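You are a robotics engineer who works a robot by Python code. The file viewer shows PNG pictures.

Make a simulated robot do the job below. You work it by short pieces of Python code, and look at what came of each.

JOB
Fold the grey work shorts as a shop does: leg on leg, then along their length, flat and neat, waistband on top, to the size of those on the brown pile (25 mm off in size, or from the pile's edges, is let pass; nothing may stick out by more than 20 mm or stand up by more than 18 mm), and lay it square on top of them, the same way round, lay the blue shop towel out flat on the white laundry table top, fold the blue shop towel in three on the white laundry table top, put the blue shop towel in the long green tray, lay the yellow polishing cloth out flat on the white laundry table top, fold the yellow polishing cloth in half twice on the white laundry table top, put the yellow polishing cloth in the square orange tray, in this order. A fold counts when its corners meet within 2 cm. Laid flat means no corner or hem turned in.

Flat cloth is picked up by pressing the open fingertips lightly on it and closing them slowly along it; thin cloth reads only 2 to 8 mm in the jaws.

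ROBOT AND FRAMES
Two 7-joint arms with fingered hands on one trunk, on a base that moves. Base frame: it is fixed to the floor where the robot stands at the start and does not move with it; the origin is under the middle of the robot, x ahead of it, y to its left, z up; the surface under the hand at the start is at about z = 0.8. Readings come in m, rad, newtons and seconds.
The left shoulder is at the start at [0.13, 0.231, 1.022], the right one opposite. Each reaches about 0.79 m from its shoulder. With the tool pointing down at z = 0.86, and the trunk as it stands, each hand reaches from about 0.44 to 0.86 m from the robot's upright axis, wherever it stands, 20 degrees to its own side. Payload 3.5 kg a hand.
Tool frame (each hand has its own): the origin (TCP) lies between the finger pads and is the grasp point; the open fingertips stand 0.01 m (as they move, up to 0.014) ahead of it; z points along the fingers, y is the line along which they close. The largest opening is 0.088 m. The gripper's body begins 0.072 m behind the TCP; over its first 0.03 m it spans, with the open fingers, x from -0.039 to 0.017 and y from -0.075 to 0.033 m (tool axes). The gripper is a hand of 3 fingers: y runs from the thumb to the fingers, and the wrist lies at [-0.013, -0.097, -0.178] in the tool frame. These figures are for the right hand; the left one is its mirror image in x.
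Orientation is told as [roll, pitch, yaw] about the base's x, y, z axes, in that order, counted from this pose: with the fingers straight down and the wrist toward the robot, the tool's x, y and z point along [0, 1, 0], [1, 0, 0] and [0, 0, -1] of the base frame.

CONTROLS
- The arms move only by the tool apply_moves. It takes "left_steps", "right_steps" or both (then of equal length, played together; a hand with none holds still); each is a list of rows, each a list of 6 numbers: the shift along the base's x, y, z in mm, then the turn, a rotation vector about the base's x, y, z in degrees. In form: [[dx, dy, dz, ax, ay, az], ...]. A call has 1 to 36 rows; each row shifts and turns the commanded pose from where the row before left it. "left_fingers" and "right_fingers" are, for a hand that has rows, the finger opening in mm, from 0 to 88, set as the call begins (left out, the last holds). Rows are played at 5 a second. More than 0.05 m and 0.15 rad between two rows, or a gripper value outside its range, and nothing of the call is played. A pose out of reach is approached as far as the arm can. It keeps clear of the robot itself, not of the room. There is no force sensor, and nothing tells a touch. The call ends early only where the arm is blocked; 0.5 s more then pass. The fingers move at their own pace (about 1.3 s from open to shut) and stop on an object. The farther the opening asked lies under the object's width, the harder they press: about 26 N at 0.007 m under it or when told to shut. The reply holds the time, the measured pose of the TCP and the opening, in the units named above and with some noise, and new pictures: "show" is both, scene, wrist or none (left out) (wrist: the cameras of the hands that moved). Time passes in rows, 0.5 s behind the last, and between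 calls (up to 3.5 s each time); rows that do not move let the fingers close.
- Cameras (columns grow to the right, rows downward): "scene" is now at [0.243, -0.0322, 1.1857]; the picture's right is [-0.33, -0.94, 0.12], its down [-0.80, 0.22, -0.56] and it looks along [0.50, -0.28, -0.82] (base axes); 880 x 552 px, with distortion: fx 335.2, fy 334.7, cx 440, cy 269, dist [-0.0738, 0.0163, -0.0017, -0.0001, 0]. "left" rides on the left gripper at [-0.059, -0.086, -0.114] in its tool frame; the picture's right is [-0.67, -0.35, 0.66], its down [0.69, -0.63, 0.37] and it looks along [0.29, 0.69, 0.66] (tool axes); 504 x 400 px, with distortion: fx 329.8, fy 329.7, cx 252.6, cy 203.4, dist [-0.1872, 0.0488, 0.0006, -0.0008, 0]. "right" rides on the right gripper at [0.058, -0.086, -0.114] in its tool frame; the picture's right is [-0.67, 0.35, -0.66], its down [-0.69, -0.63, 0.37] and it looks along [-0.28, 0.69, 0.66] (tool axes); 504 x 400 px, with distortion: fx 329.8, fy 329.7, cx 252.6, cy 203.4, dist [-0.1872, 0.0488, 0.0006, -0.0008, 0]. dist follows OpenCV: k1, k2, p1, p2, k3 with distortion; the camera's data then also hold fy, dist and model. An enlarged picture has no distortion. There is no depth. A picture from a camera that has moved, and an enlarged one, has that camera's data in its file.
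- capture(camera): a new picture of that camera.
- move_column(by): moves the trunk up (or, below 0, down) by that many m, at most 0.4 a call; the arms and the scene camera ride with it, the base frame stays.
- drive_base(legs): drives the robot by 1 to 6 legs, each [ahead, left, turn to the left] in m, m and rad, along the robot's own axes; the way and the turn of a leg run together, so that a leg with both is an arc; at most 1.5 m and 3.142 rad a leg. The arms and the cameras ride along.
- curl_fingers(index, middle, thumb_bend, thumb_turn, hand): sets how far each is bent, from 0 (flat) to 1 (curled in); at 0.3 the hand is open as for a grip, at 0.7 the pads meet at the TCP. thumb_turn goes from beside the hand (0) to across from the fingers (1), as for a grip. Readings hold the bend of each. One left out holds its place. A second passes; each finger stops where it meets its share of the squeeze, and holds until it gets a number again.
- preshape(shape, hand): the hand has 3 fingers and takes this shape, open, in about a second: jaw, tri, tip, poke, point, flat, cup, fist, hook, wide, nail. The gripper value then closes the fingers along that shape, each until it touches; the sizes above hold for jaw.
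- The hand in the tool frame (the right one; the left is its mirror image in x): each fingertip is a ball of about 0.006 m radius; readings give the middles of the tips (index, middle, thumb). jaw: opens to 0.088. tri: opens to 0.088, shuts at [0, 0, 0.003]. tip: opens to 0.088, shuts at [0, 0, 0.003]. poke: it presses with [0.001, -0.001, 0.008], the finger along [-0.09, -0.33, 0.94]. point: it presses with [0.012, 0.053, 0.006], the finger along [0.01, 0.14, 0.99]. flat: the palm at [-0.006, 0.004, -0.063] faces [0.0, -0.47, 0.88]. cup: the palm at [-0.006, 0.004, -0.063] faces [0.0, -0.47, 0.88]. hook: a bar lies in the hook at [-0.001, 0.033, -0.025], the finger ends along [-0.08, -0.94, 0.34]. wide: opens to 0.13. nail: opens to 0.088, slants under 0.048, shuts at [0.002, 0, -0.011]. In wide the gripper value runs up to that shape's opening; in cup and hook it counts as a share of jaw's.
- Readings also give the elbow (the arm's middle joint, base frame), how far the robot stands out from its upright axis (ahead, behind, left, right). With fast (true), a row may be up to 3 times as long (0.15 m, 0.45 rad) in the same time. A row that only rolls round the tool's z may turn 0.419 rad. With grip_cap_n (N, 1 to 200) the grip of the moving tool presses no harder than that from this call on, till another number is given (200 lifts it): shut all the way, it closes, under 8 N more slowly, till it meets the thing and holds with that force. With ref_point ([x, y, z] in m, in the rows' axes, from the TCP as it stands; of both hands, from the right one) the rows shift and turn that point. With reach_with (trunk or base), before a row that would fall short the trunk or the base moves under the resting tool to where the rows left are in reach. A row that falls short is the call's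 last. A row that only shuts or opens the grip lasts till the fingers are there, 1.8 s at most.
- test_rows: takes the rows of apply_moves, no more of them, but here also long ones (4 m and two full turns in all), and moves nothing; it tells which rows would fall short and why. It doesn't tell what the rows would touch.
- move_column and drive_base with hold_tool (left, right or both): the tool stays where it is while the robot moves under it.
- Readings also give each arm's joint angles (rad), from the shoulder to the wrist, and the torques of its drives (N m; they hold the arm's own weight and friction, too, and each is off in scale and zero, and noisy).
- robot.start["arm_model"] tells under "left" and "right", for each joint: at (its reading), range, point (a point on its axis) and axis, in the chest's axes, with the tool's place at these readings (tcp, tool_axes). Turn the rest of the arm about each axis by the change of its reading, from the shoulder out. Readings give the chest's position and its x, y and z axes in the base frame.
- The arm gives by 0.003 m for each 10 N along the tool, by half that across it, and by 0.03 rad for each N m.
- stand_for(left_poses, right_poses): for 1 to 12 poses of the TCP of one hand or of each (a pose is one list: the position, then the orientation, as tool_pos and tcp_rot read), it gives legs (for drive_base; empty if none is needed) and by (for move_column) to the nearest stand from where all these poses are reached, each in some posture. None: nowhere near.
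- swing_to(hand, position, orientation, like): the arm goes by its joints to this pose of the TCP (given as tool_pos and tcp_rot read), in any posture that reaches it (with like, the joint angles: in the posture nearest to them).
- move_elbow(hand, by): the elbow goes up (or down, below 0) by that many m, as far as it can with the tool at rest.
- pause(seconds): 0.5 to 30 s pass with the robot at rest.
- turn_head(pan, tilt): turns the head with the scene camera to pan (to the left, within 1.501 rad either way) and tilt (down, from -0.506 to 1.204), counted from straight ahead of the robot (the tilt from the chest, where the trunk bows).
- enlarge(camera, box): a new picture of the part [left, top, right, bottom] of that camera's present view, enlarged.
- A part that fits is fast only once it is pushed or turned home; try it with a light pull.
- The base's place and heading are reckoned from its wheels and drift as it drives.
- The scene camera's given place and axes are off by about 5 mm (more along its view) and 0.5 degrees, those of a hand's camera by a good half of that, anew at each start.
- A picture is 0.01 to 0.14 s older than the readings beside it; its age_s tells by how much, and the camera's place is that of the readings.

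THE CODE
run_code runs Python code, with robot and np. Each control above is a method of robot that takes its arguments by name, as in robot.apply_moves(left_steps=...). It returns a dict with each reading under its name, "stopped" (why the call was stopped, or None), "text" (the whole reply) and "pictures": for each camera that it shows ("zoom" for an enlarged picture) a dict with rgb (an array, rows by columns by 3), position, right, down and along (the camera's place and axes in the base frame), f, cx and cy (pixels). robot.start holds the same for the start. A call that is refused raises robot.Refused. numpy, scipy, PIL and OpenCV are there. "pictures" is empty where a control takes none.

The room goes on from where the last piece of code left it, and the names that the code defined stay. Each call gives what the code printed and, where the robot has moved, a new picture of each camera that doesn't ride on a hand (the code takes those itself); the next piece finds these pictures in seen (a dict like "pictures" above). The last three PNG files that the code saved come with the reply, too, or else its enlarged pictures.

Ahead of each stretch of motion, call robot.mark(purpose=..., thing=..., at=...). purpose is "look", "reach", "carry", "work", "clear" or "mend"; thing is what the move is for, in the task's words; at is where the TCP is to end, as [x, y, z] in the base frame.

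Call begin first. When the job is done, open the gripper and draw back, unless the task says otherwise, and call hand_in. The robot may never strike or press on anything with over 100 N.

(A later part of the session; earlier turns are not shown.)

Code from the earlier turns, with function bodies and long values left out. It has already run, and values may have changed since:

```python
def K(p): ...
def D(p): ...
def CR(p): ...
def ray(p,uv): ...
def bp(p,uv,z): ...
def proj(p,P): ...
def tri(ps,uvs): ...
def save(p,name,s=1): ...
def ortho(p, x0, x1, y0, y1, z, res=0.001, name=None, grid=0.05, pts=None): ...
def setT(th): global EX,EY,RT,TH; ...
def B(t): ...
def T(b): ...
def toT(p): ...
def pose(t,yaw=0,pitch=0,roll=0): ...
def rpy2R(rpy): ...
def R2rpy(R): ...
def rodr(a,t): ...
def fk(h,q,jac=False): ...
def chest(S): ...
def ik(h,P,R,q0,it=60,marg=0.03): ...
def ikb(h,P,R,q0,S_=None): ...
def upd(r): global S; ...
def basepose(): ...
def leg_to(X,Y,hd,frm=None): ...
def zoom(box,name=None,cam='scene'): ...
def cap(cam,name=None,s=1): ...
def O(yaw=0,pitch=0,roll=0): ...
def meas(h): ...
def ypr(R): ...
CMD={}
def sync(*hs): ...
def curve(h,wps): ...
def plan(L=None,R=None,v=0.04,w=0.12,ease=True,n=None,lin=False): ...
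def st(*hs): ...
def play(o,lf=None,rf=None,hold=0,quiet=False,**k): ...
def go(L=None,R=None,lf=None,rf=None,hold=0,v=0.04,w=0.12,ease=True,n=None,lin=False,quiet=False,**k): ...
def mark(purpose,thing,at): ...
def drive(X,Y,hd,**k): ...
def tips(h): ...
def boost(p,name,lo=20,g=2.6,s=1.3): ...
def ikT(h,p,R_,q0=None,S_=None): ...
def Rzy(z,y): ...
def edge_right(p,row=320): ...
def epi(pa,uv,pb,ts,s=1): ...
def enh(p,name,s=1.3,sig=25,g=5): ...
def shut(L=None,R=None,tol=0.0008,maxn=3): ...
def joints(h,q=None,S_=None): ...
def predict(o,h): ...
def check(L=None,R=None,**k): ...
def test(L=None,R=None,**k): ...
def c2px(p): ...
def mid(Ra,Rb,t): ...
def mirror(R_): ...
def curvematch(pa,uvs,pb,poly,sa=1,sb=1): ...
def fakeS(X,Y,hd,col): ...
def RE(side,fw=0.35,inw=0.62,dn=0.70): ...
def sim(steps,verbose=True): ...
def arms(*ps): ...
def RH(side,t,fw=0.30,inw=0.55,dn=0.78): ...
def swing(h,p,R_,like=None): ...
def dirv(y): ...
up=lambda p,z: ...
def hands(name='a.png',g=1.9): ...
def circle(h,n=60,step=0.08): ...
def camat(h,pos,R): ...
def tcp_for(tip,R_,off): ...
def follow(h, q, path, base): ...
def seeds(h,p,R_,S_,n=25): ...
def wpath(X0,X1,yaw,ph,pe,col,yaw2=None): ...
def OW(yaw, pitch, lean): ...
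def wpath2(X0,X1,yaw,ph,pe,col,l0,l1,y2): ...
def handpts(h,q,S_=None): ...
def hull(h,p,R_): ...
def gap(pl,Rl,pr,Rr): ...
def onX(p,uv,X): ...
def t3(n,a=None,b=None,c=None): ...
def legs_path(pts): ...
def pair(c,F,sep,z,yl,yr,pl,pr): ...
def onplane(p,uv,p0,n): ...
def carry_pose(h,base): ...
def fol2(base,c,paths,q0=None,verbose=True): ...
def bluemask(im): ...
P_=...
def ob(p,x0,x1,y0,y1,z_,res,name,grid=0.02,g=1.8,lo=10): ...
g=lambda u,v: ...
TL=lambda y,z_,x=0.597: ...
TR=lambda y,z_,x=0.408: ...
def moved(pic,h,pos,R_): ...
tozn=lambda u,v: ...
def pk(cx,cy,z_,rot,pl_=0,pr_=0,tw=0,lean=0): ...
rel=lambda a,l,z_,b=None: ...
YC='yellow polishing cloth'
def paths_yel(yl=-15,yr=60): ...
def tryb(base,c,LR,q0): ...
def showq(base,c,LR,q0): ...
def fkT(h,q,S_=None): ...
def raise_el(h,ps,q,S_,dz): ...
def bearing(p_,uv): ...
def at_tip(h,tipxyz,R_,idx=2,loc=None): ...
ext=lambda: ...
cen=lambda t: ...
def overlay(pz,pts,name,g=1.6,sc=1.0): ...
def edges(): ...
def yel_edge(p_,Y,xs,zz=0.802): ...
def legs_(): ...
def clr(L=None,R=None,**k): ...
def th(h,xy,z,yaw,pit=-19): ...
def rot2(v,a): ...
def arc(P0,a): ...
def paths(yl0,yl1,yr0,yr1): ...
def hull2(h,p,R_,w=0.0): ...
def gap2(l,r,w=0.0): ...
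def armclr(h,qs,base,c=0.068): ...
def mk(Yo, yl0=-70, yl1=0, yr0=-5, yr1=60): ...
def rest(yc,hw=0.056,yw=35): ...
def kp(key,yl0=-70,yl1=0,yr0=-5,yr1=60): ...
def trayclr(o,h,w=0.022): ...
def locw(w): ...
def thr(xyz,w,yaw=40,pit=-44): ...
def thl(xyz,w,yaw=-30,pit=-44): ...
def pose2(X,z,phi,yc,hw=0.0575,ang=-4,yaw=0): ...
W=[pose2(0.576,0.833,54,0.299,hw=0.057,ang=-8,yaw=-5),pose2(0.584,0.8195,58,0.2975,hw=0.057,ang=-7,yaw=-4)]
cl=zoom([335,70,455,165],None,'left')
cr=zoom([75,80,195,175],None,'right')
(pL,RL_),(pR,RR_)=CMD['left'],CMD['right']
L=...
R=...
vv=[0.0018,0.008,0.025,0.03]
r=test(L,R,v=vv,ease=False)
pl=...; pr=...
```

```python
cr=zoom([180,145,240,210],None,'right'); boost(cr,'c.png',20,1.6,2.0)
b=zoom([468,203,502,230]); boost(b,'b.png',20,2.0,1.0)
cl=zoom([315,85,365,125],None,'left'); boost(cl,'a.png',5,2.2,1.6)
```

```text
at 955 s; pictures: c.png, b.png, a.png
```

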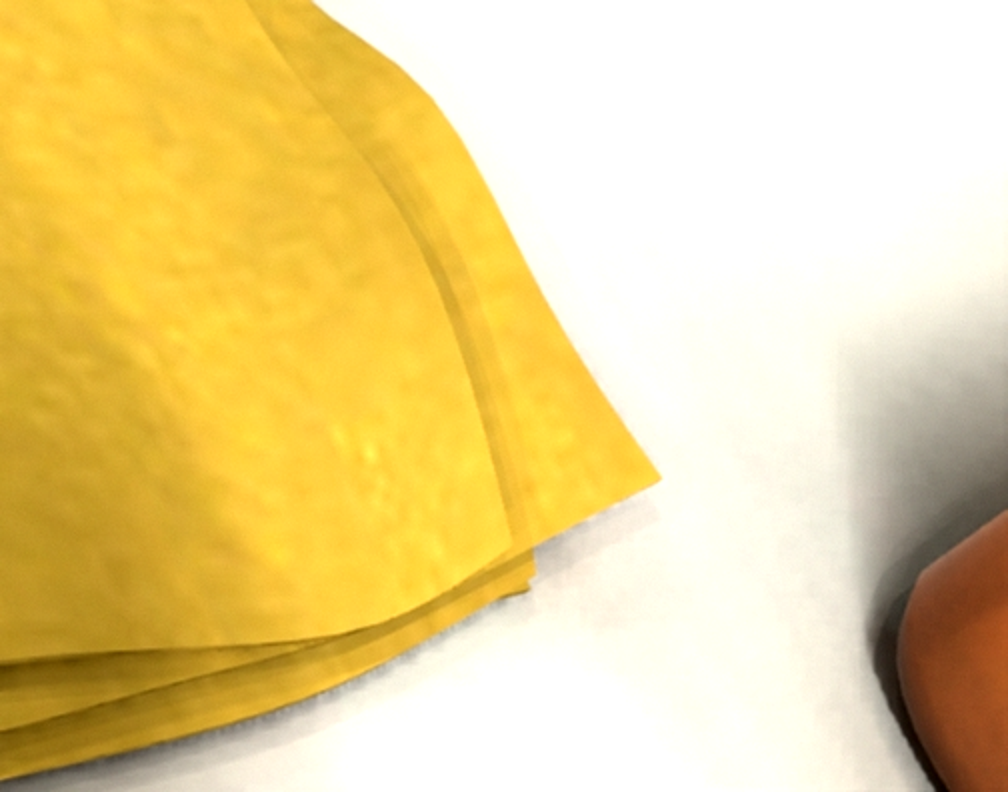

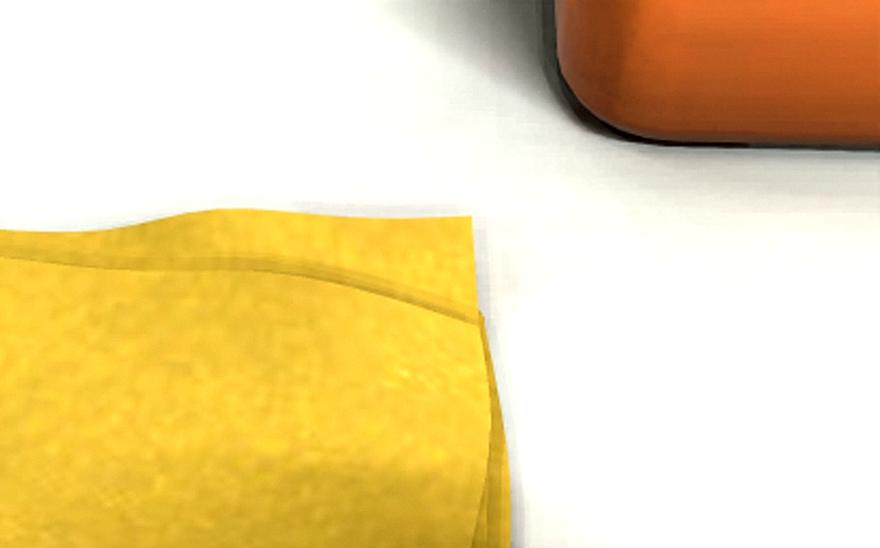

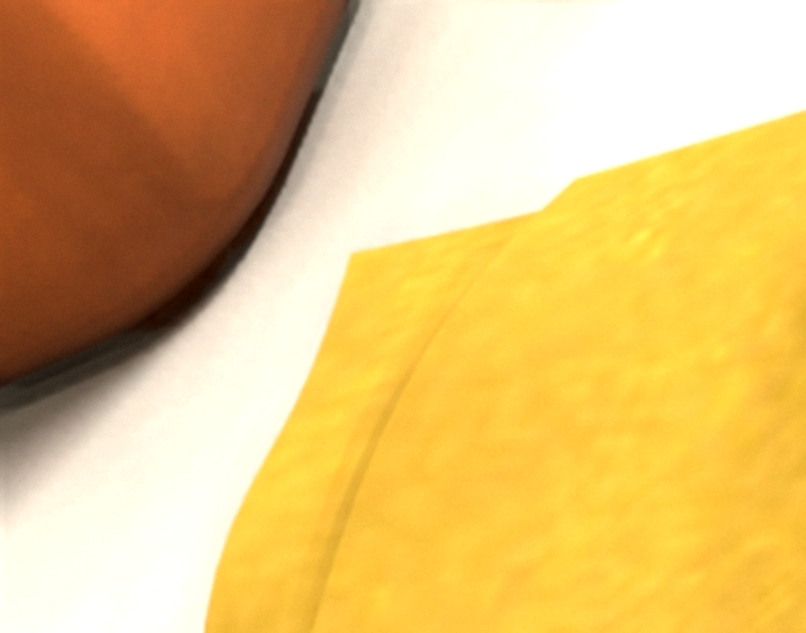

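```python
c3=tri([cr,b,cl],[(661/2,479/2),(472,216),(352/1.6,254/1.6)]); c4=tri([cr,b,cl],[(511/2,545/2),(477,325),(576/1.6,179/1.6)])
print('L3',c3,'\nL4',c4)
c2=bp(cr,(535/2,577/2),0.8035); c1=bp(cr,(528/2,591/2),0.8012); print('L2',c2,'L1',c1)
print(tri([cr,cl],[(661/2,479/2),(352/1.6,254/1.6)]),tri([cr,cl],[(511/2,545/2),(576/1.6,179/1.6)]))
P=np.array([c1,c2,c3[0],c4[0]]); print((np.linalg.norm(P[:,None]-P[None],axis=2)*1000).round(1))
```

```text
L3 (array([0.6178, 0.2261, 0.806 ]), [7.334129459226646, 9.315608783101293, 7.58094674022378]) 
L4 (array([0.5975, 0.225 , 0.804 ]), [8.369615034347463, 10.357852475828047, 7.23298667738967])
L2 [0.5975 0.2207 0.8035] L1 [0.5989 0.2205 0.8012]
(array([0.6183, 0.2252, 0.8058]), [4.667278563714756, 5.957387531055059]) (array([0.598 , 0.2239, 0.8037]), [4.6110357119751235, 5.838726781550364])
[[ 0.   2.7 20.3  5.4]
 [ 2.7  0.  21.2  4.3]
 [20.3 21.2  0.  20.4]
 [ 5.4  4.3 20.4  0. ]]
at 955 s; pictures: none, as the robot has not moved
```

```python
cr=zoom([65,140,235,240],None,'right'); boost(cr,'c.png',20,1.5,2.4)
b=zoom([462,205,500,282]); boost(b,'b.png',20,1.8,1.6)
```

```text
at 955 s; pictures: c.png, b.png
```

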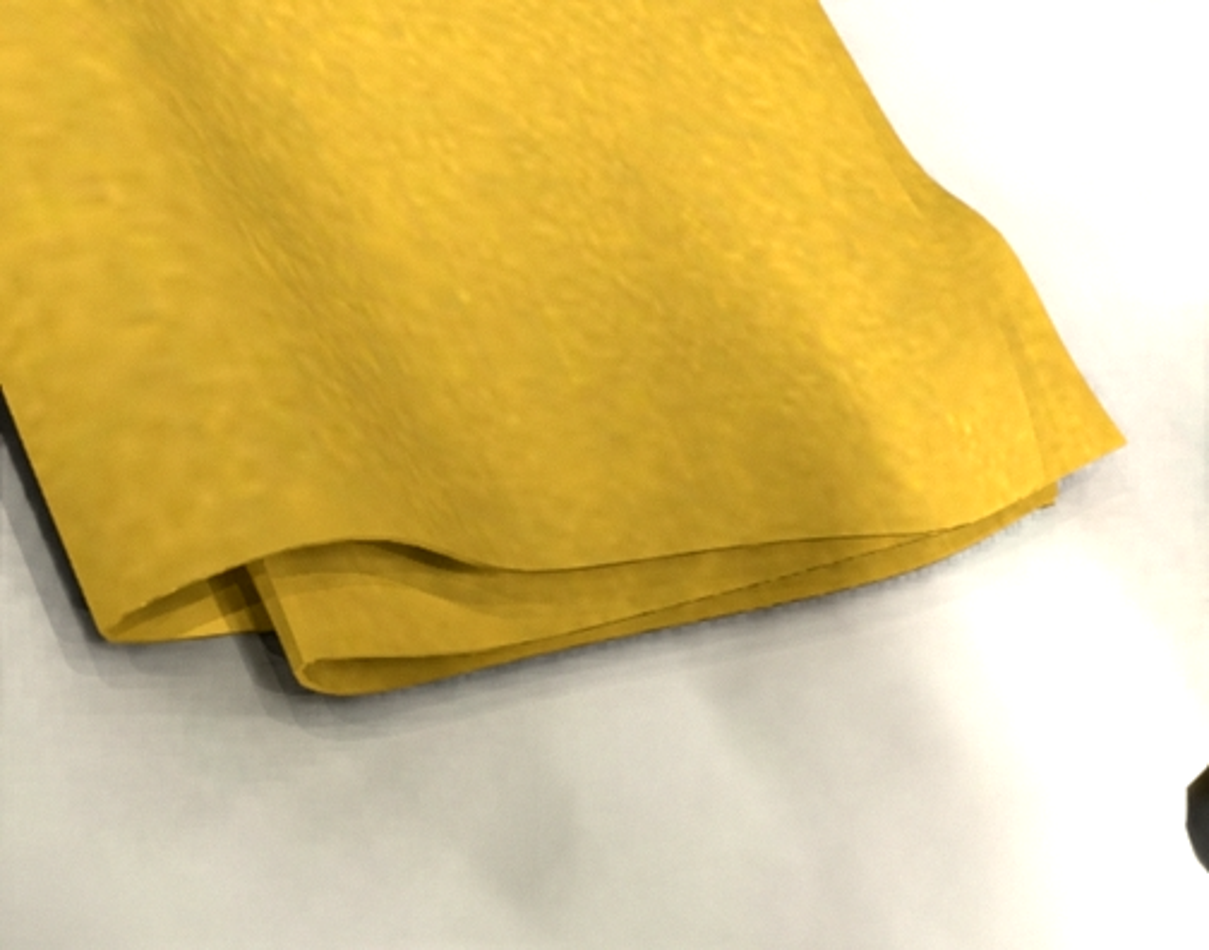

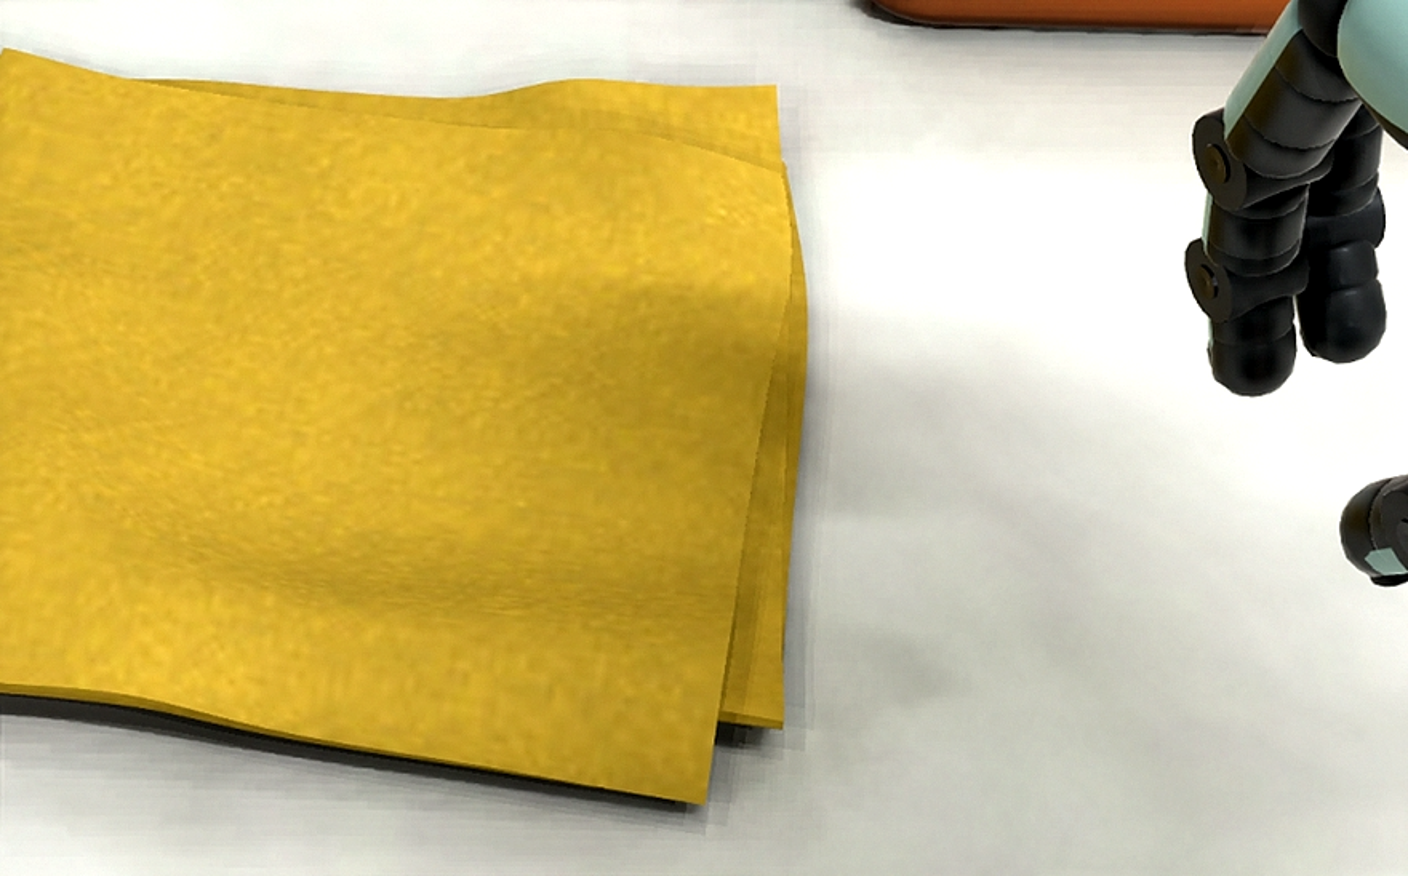

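```python
print('inner',tri([cr,b],[(303/2.4,676/2.4),(783/1.6,724/1.6)]))
print('outer',tri([cr,b],[(105/2.4,638/2.4),(705/1.6,803/1.6)]))
print('L4 hem')
curvematch(cr,[(200,582),(290,550),(380,541),(450,557),(530,571),(650,558),(800,538),(930,528),(1000,505)],b,[(705,803),(722,690),(740,560),(757,440),(778,330),(790,250),(789,200),(783,175)],2.4,1.6)
print('L3 hem')
curvematch(cr,[(350,658),(450,655),(560,636),(700,602),(850,558)],b,[(783,724),(782,660),(785,560),(788,450),(790,350),(790,270)],2.4,1.6)
print('L2 hem')
curvematch(cr,[(350,694),(450,676),(600,640),(750,608),(900,573)],b,[(783,724),(785,650),(795,540),(803,440),(807,350),(803,270),(793,200),(787,163)],2.4,1.6)
```

```text
inner (array([0.4759, 0.2251, 0.8036]), [0.570997041417456, 0.48083306855050495])
outer (array([0.4652, 0.2364, 0.7961]), [0.7697886934968732, 0.6230006175130872])
L4 hem
(200, 582) [0.4697 0.2359 0.8056] err 0.4 [714. 745.]
(290, 550) [0.4762 0.2352 0.8103] err 0.1 [722. 693.]
(380, 541) [0.4862 0.2343 0.81  ] err 1.4 [728. 643.]
(450, 557) [0.4978 0.2332 0.804 ] err 1.6 [733. 610.]
(530, 571) [0.512  0.2319 0.7973] err 0.2 [739. 570.]
(650, 558) [0.53   0.2303 0.796 ] err 0.2 [750. 492.]
(800, 538) [0.5542 0.2275 0.7963] err 0.9 [768. 384.]
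(930, 528) [0.5806 0.2246 0.7943] err 1.0 [785. 281.]
(1000, 505) [0.5932 0.2241 0.797 ] err 0.4 [789. 219.]
L3 hem
(350, 658) [0.4806 0.2253 0.8044] err 0.2 [783. 698.]
(450, 655) [0.4962 0.2248 0.7982] err 0.3 [782. 645.]
(560, 636) [0.5127 0.2243 0.7953] err 0.7 [784. 578.]
(700, 602) [0.5359 0.2239 0.7939] err 1.5 [787. 475.]
(850, 558) [0.5623 0.2236 0.7946] err 0.3 [790. 358.]
L2 hem
(350, 694) [0.4848 0.2244 0.7962] err 0.2 [783. 709.]
(450, 676) [0.4985 0.224  0.7937] err 0.4 [785. 652.]
(600, 640) [0.5184 0.2228 0.7945] err 0.4 [794. 554.]
(750, 608) [0.5426 0.2214 0.7938] err 0.1 [802. 448.]
(900, 573) [0.5733 0.2206 0.7913] err 0.8 [806. 325.]
at 955 s; pictures: none, as the robot has not moved
```

```python
cl2=zoom([430,40,490,90],None,'left'); boost(cl2,'a.png',5,2.4,1.7)
```

```text
at 955 s; pictures: a.png
```

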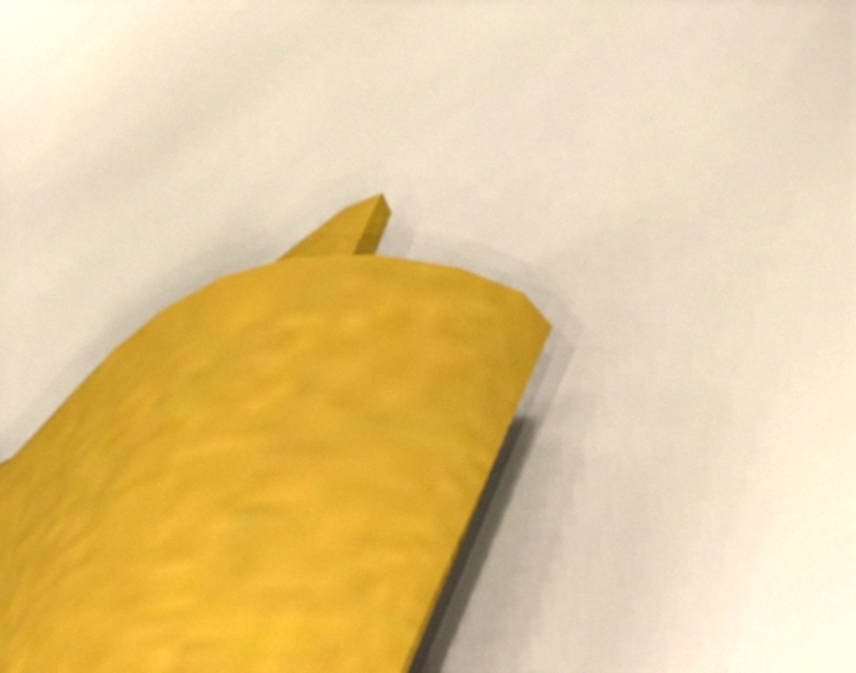

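```python
print('inner',tri([cr,b,cl2],[(303/2.4,673/2.4),(783/1.6,724/1.6),(387/1.7,205/1.7)]))
print('outer',tri([cr,b,cl2],[(105/2.4,638/2.4),(705/1.6,803/1.6),(550/1.7,327/1.7)]))
print('inner',tri([b,cl2],[(783/1.6,724/1.6),(387/1.7,205/1.7)]),tri([cr,cl2],[(303/2.4,673/2.4),(387/1.7,205/1.7)]))
```

```text
inner (array([0.471 , 0.2243, 0.8103]), [5.228848127760316, 5.850241666515096, 4.390109009225355])
outer (array([0.4613, 0.2353, 0.8019]), [5.396053768297865, 5.9608723715858725, 4.868891946571092])
inner (array([0.47  , 0.2258, 0.8118]), [0.952586161190456, 1.9912862836592706]) (array([0.4712, 0.2231, 0.8101]), [0.3889387616118055, 0.6699652502244565])
at 955 s; pictures: none, as the robot has not moved
```

```python
R=[thr((0.480,0.222,0.835),26,25,-28),thr((0.477,0.2285,0.822),26,25,-30),thr((0.472,0.2285,0.815),26,25,-30),thr((0.466,0.2285,0.8068),26,25,-30)]
vv=[0.025,0.008,0.004,0.004]
r=test(None,R,v=vv)
mark('work',YC,R[-1][0])
go(None,R,rf=26,v=vv,lin=True)
print(tips('right'))
p=zoom([385,195,515,290],'z.png'); ob(p,0.43,0.65,0.19,0.41,0.806,0.00025,'o.png',grid=0.02,g=1.3)
pr=cap('right'); cl=zoom([290,30,504,220],None,'left'); boost({'rgb':np.hstack([cl['rgb'],pr['rgb'][:396]])},'h.png',5,1.5,1.6)
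```

```text
11 rows: every row is in reach
right at [0.4813 0.2356 0.8185] ypr [ 24.8 -30.    0.1] err [0.3 0.1 0.4] w 0.0246 q [ 0.61  0.31 -0.53  1.94  0.34 -1.14  0.78]
[[0.4952 0.2472 0.8255]
 [0.5016 0.2346 0.8257]
 [0.4692 0.2287 0.8081]]
at 958 s; pictures: scene, z.png, o.png, h.png
```

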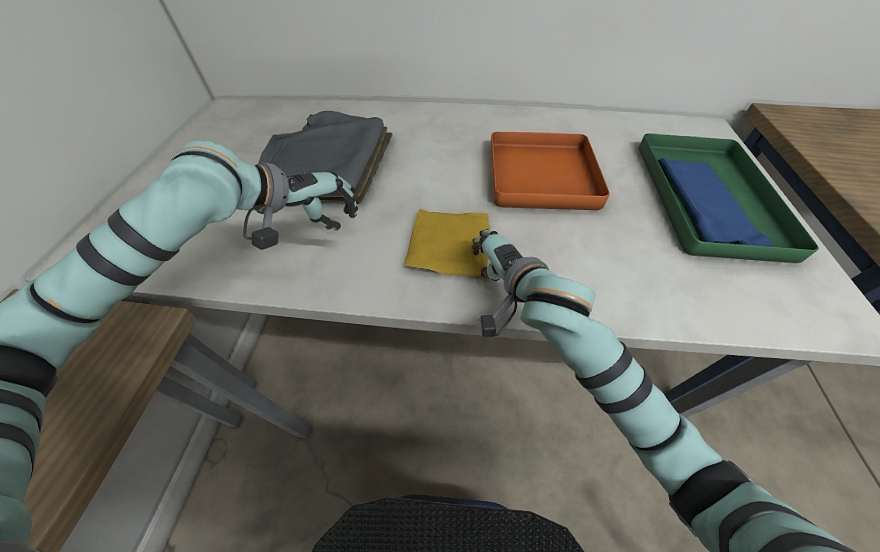

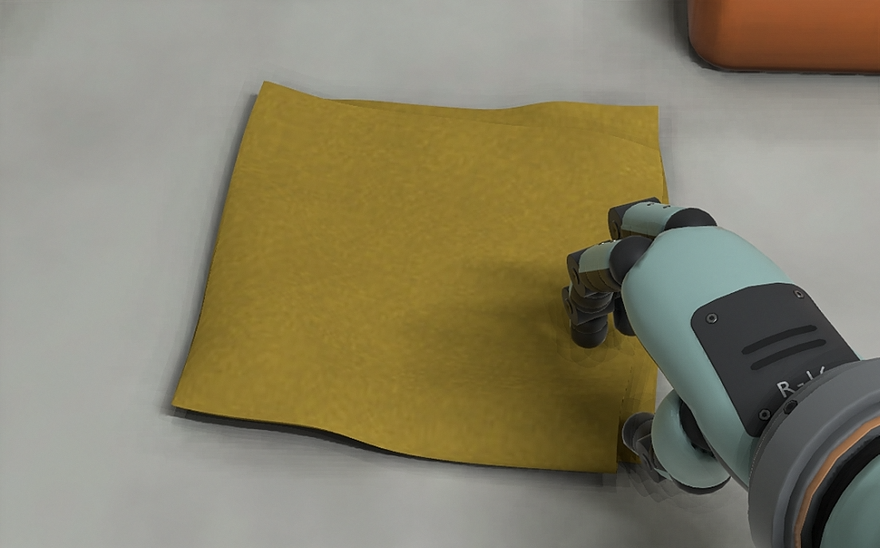

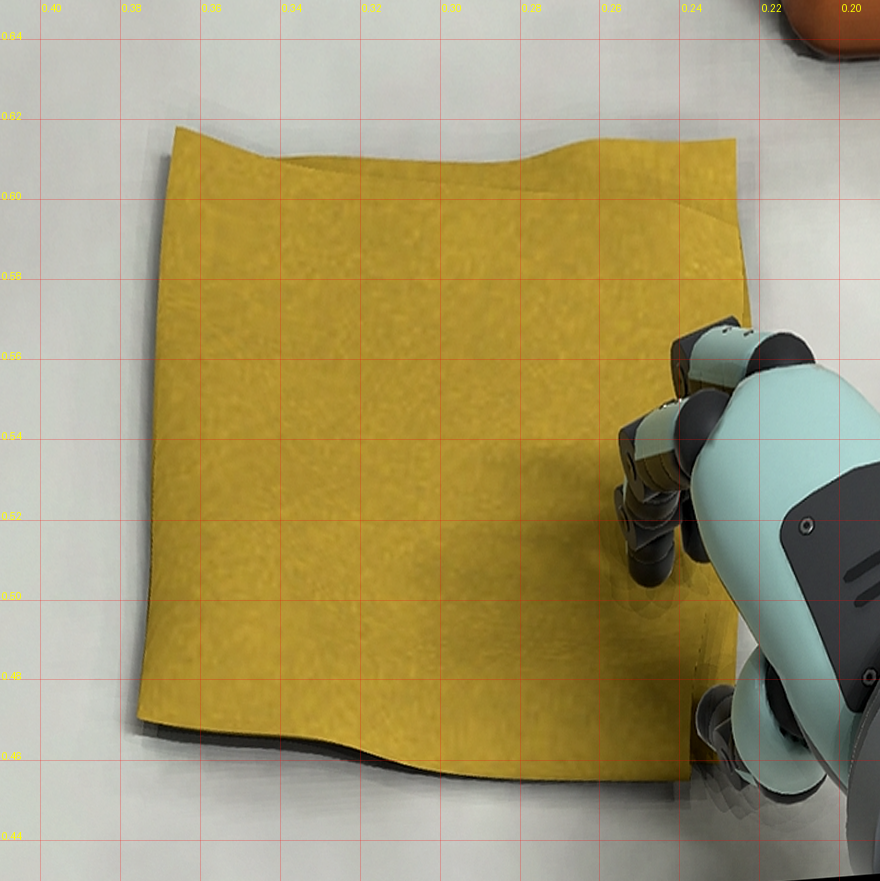

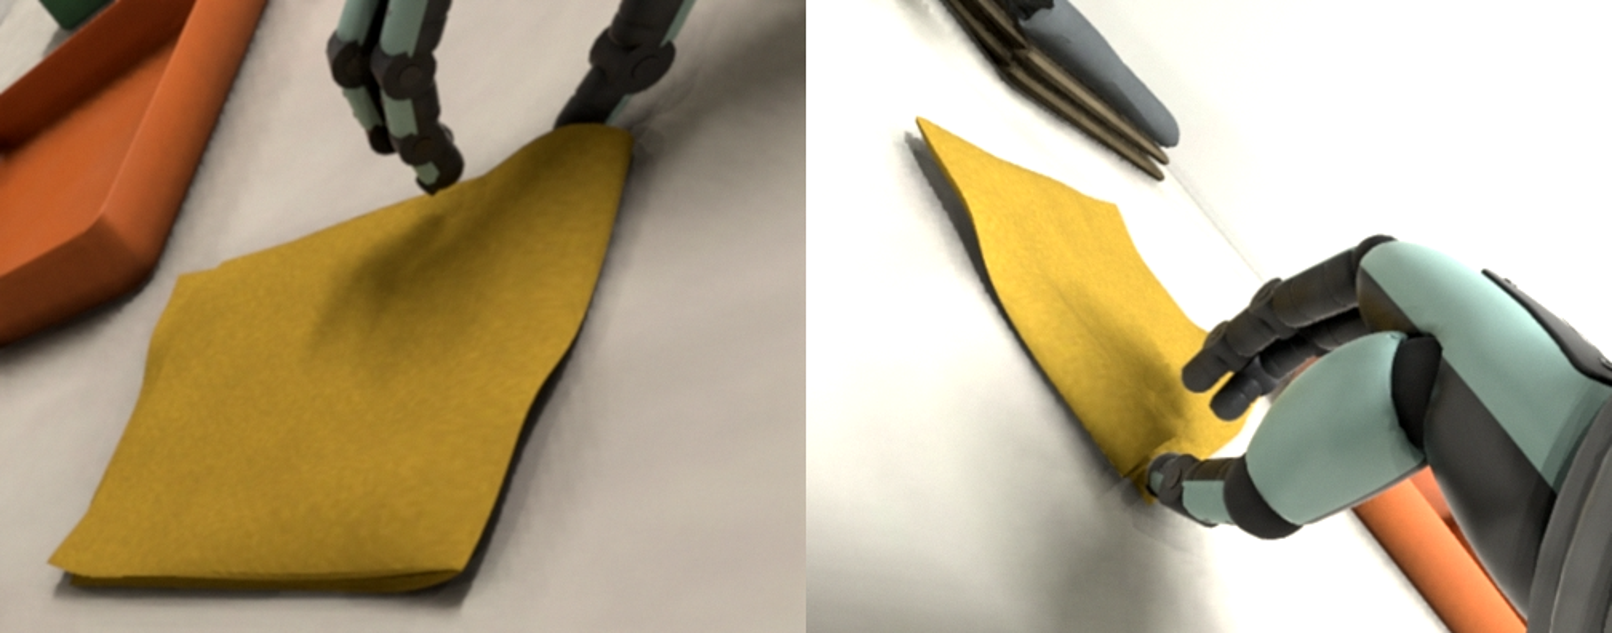

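```python
R=[thr((0.468,0.2285,0.825),26,25,-28),thr((0.497,0.29,0.828),26,25,-22),thr((0.505,0.30,0.817),26,25,-20),thr((0.505,0.30,0.8075),26,25,-20),thr((0.495,0.299,0.8075),26,25,-20),thr((0.382,0.285,0.8075),26,25,-20)]
vv=[0.01,0.025,0.01,0.005,0.006,0.014]
r=test(None,R,v=vv); clr([CMD['left']]*6,R,v=vv)
if 'every row' in r['text']:
    mark('mend',YC,R[-1][0])
    go(None,R,v=vv,lin=True)
    print(tips('right'))
    p=zoom([385,245,515,360],'z.png'); ob(p,0.31,0.53,0.18,0.40,0.806,0.00025,'o.png',grid=0.02,g=1.3)
    pr=cap('right'); pl=cap('left'); boost({'rgb':np.hstack([pl['rgb'],pr['rgb']])},'h.png',5,1.3,1.6)
```

```text
19 rows: every row is in reach
{'left': 0.174, 'right': 0.102, 'gap': 0.092}
right at [0.3983 0.2937 0.8184] ypr [ 24.8 -20.3   0.1] err [-0.3  1.   2.7] w 0.0258 q [ 0.64  0.21 -0.72  2.07  0.4  -1.61  1.06]
[[0.4131 0.3057 0.8224]
 [0.4194 0.2931 0.8225]
 [0.382  0.2864 0.81  ]]
at 963 s; pictures: scene, z.png, o.png, h.png
```

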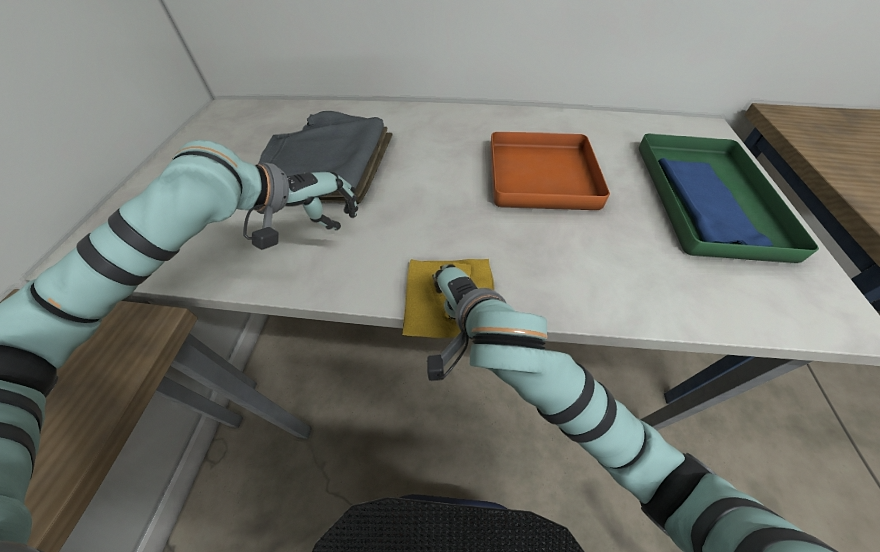

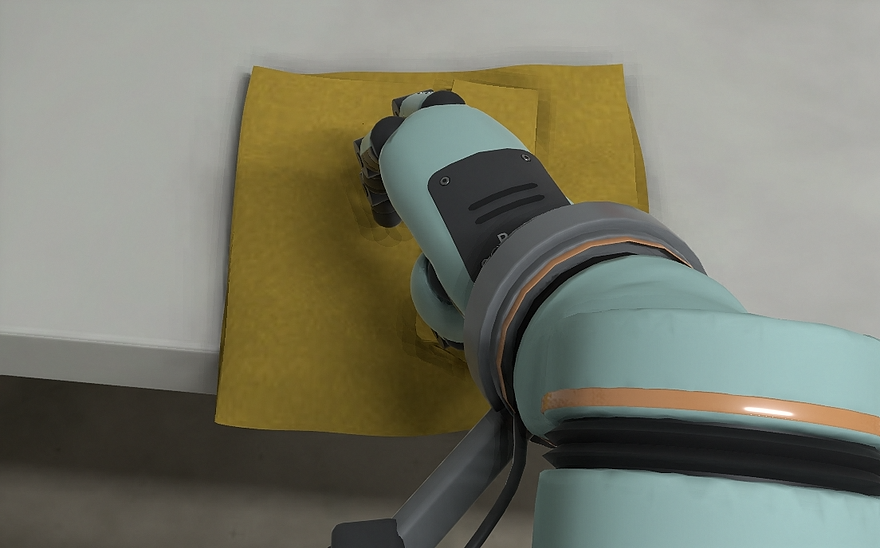

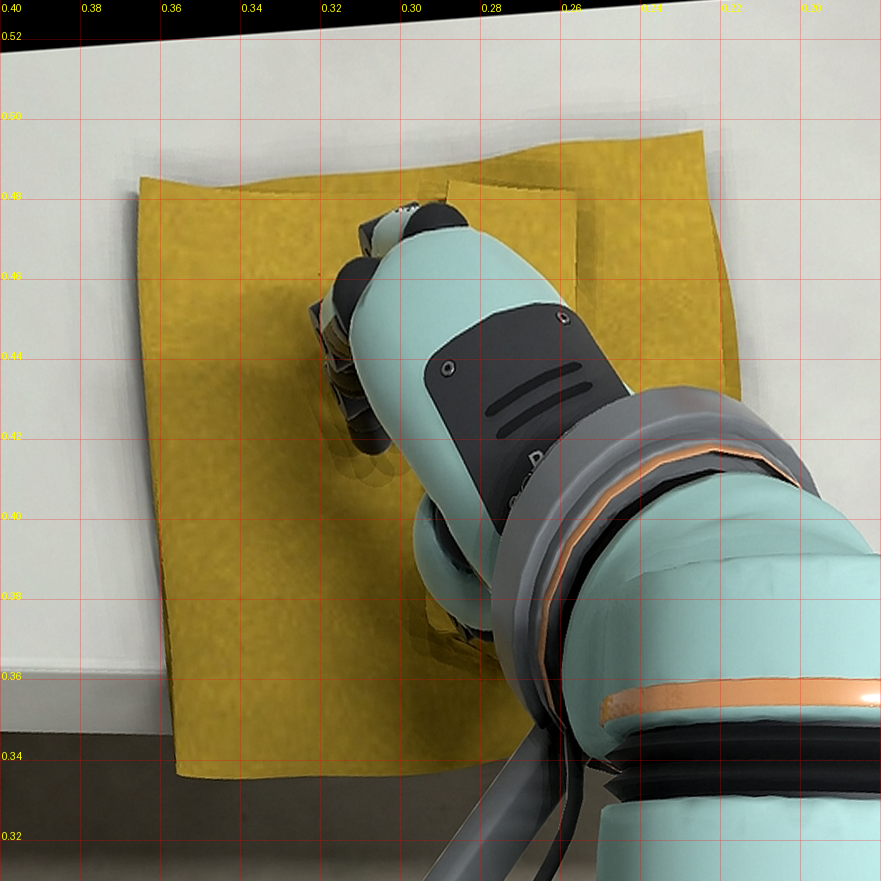

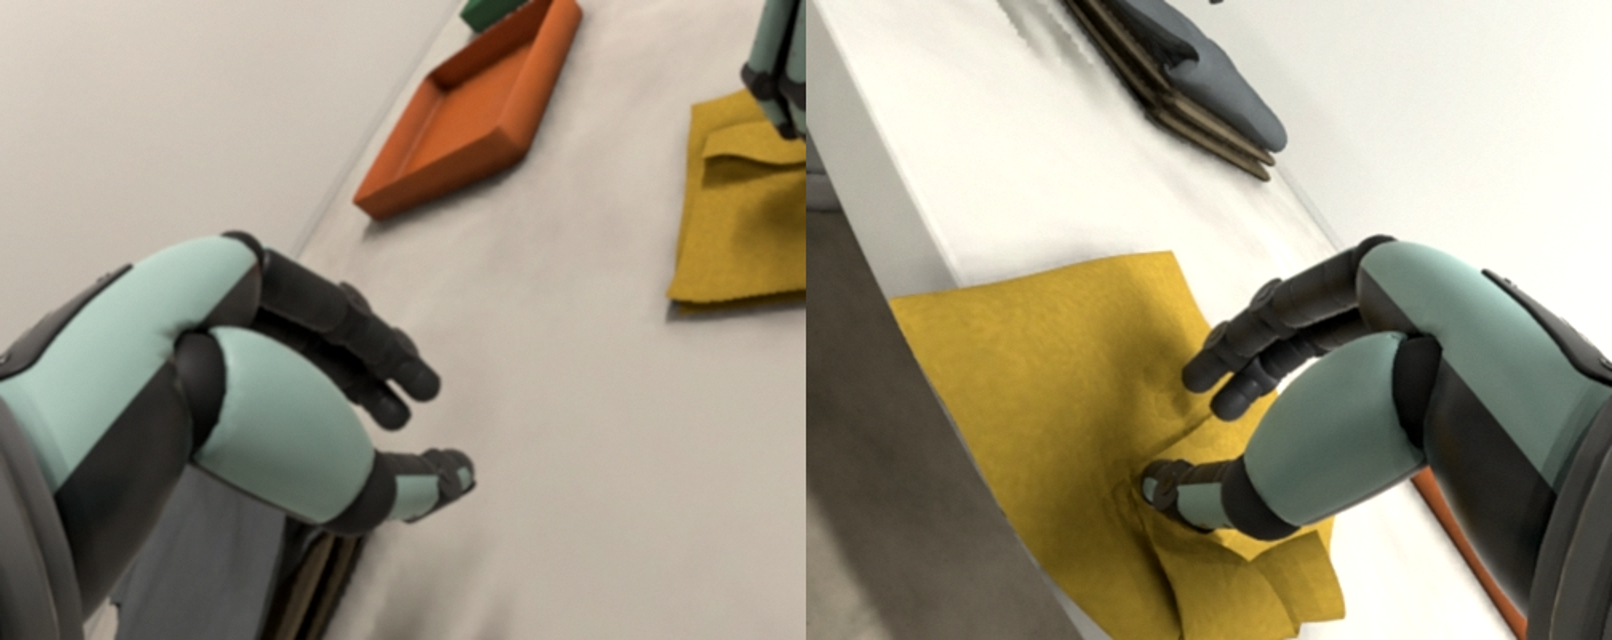

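```python
cr=zoom([170,230,370,400],None,'right'); boost(cr,'c.png',10,1.5,2.0)
cl=zoom([400,40,504,210],None,'left'); boost(cl,'a.png',5,2.0,2.0)
```

```text
at 963 s; pictures: c.png, a.png
```

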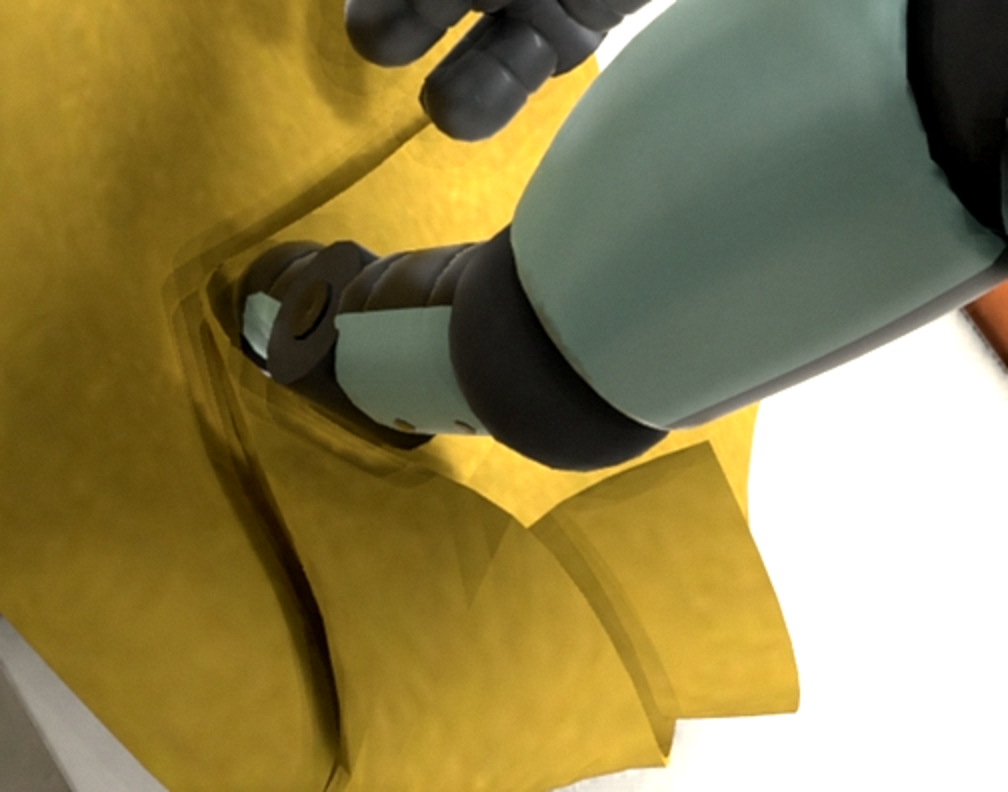

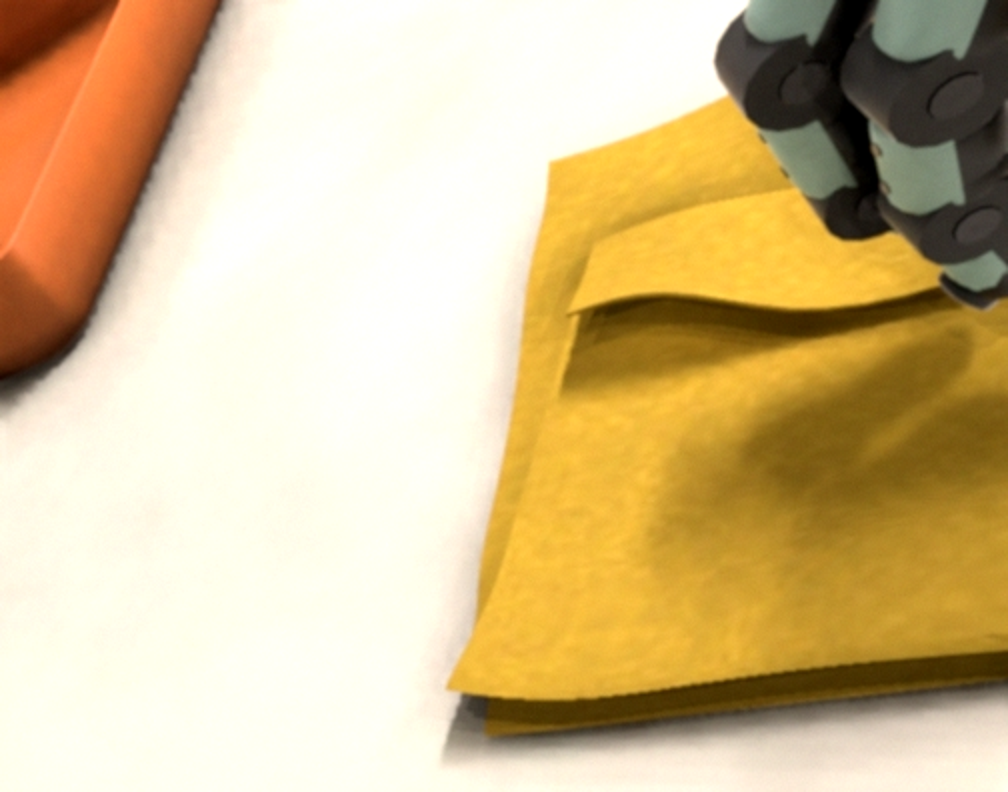

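```python
R=[thr((0.382,0.285,0.817),26,25,-21),thr((0.378,0.262,0.832),26,27,-24),thr((0.36,0.205,0.845),26,35,-30)]
vv=[0.004,0.008,0.015]
r=test(None,R,v=vv)
mark('mend',YC,R[-1][0])
go(None,R,v=vv)
p=zoom([385,245,515,360],'z.png'); ob(p,0.31,0.53,0.18,0.40,0.806,0.00025,'o.png',grid=0.02,g=1.3)
pr=cap('right'); pl=cap('left'); boost({'rgb':np.hstack([pl['rgb'],pr['rgb']])},'h.png',5,1.3,1.6)
```

```text
12 rows: every row is in reach
right at [0.3724 0.2134 0.8557] ypr [ 34.8 -29.9   0.1] err [-1.2 -1.1 -0.6] w 0.0258 q [ 0.5   0.6  -0.62  2.38  0.52 -1.26  0.9 ]
at 966 s; pictures: scene, z.png, o.png, h.png
```

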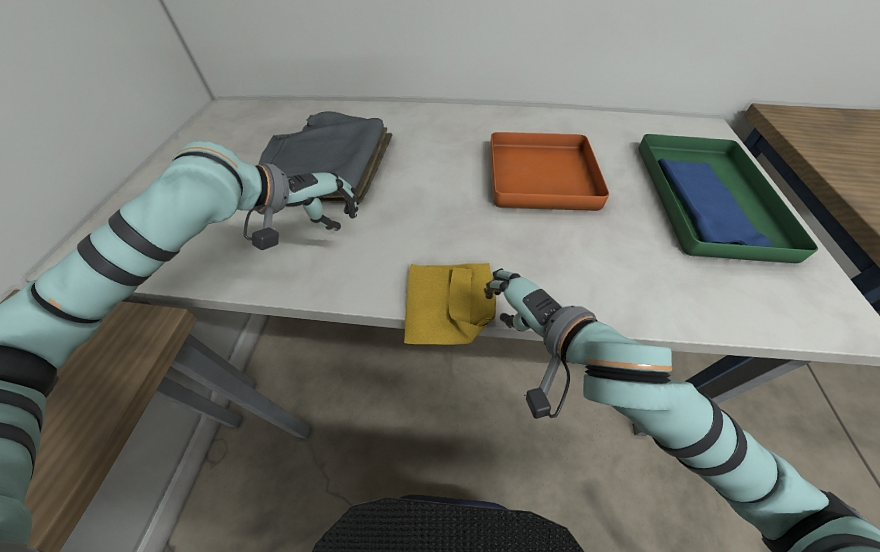

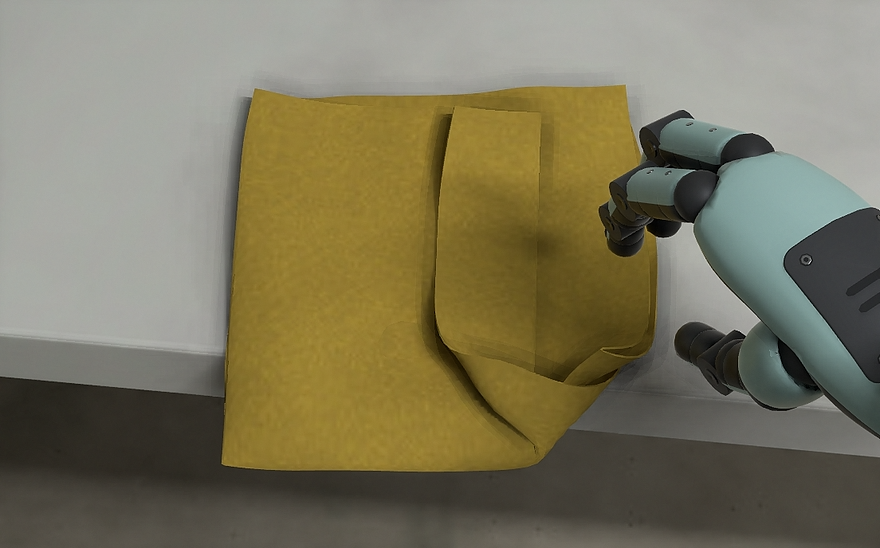

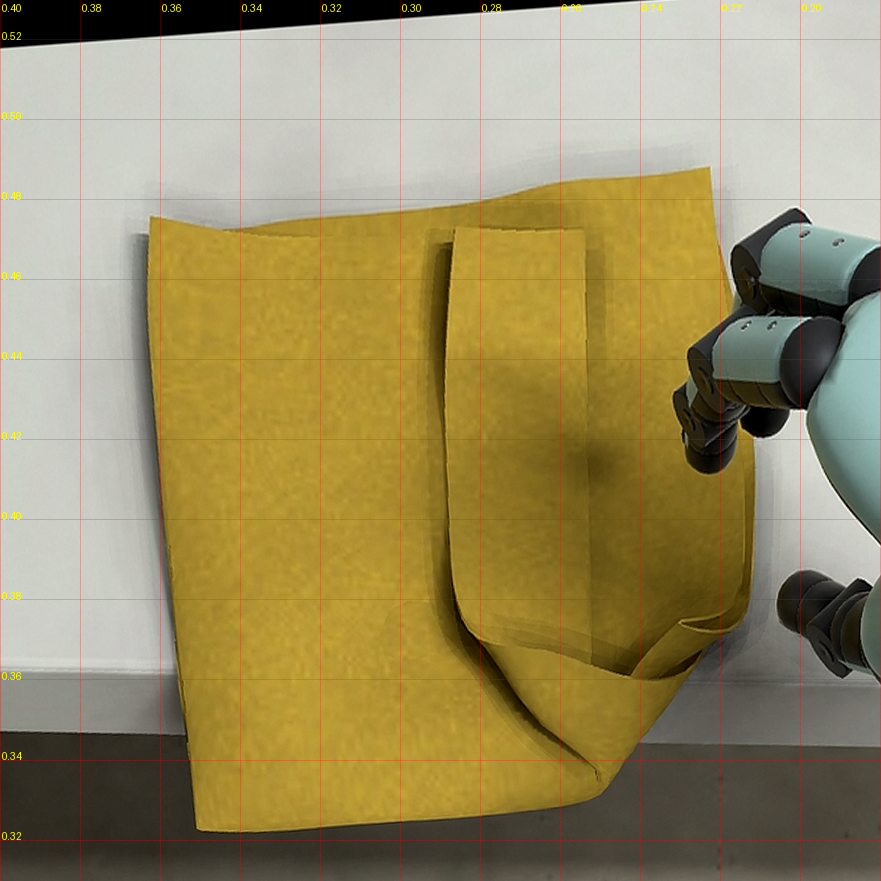

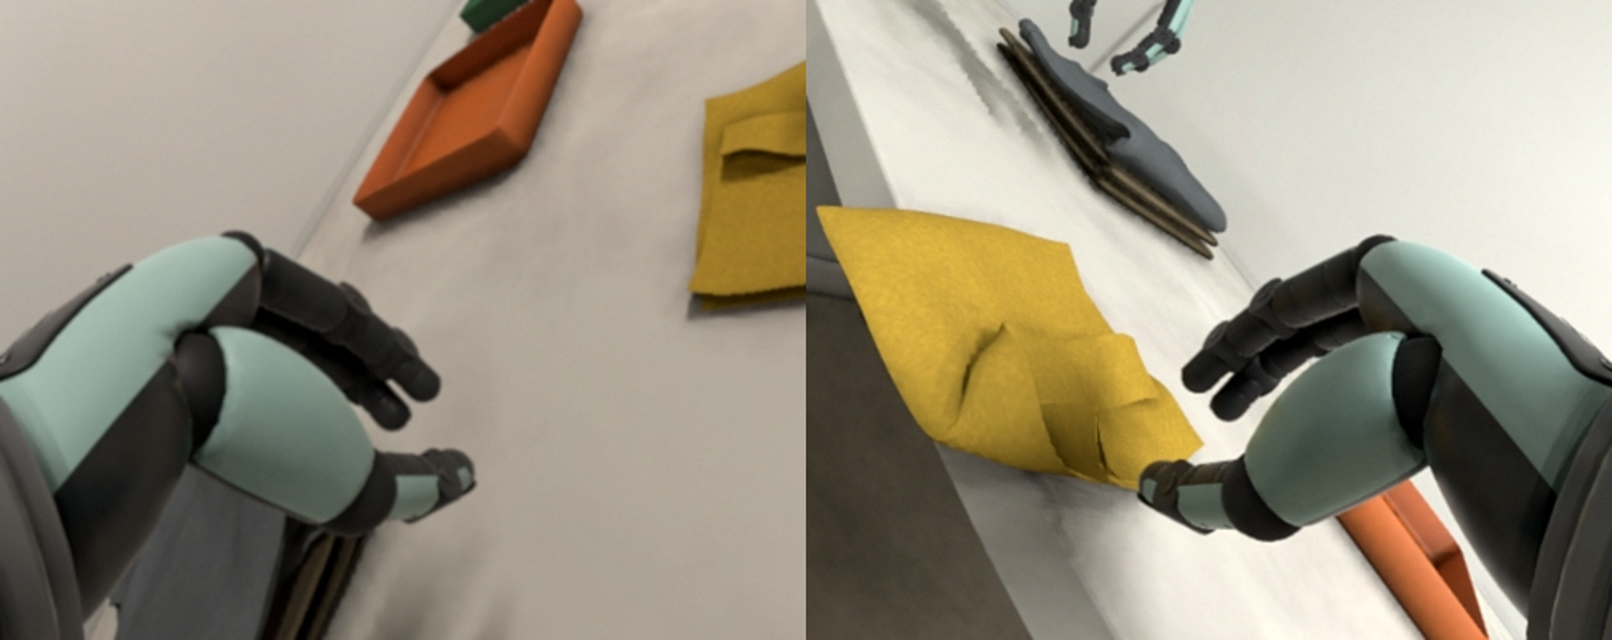

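```python
def lp(xy,z,yaw,pit=-1): return (P_(xy[0],xy[1],z),O(yaw,pit,0))
for y0 in (4,-12):
    zc=0.8098
    La=[lp((0.44,0.37),0.86,y0-12,-8),lp((0.424,0.329),0.825,y0),lp((0.424,0.329),zc,y0)]
    Lb=[lp((0.455,0.322),zc,y0-10),lp((0.475,0.30),zc,y0-45),lp((0.47,0.28),zc,y0-80),lp((0.456,0.272),zc,y0-96)]
    Ra=[thr((0.335,0.185,0.835),30,38,-36),thr((0.315,0.185,0.812),40,40,-42),thr((0.315,0.185,0.812),40,40,-42)]
    check(La+Lb,Ra+[Ra[-1]]*4,v=0.02); clr(La+Lb,Ra+[Ra[-1]]*4,v=0.02)
```

```text
left model ok True min elbow [0.234 0.594 0.902] min wrist z 0.943 q_end [ 1.19  0.57 -0.84  1.41  1.92 -1.43 -0.34]
right model ok True min elbow [ 0.025 -0.161  0.838] min wrist z 0.888 q_end [ 0.2   0.71 -0.61  2.39  0.18 -0.66  0.71]
25 rows: every row is in reach
{'left': 0.143, 'right': 0.159, 'gap': 0.021}
left model ok True min elbow [0.229 0.621 0.912] min wrist z 0.943 q_end [ 1.24  0.5  -0.81  1.24  2.11 -1.64 -0.59]
right model ok True min elbow [ 0.025 -0.161  0.838] min wrist z 0.888 q_end [ 0.2   0.71 -0.61  2.39  0.18 -0.66  0.71]
25 rows: every row is in reach
{'left': 0.143, 'right': 0.159, 'gap': 0.045}
at 966 s; pictures: scene
```

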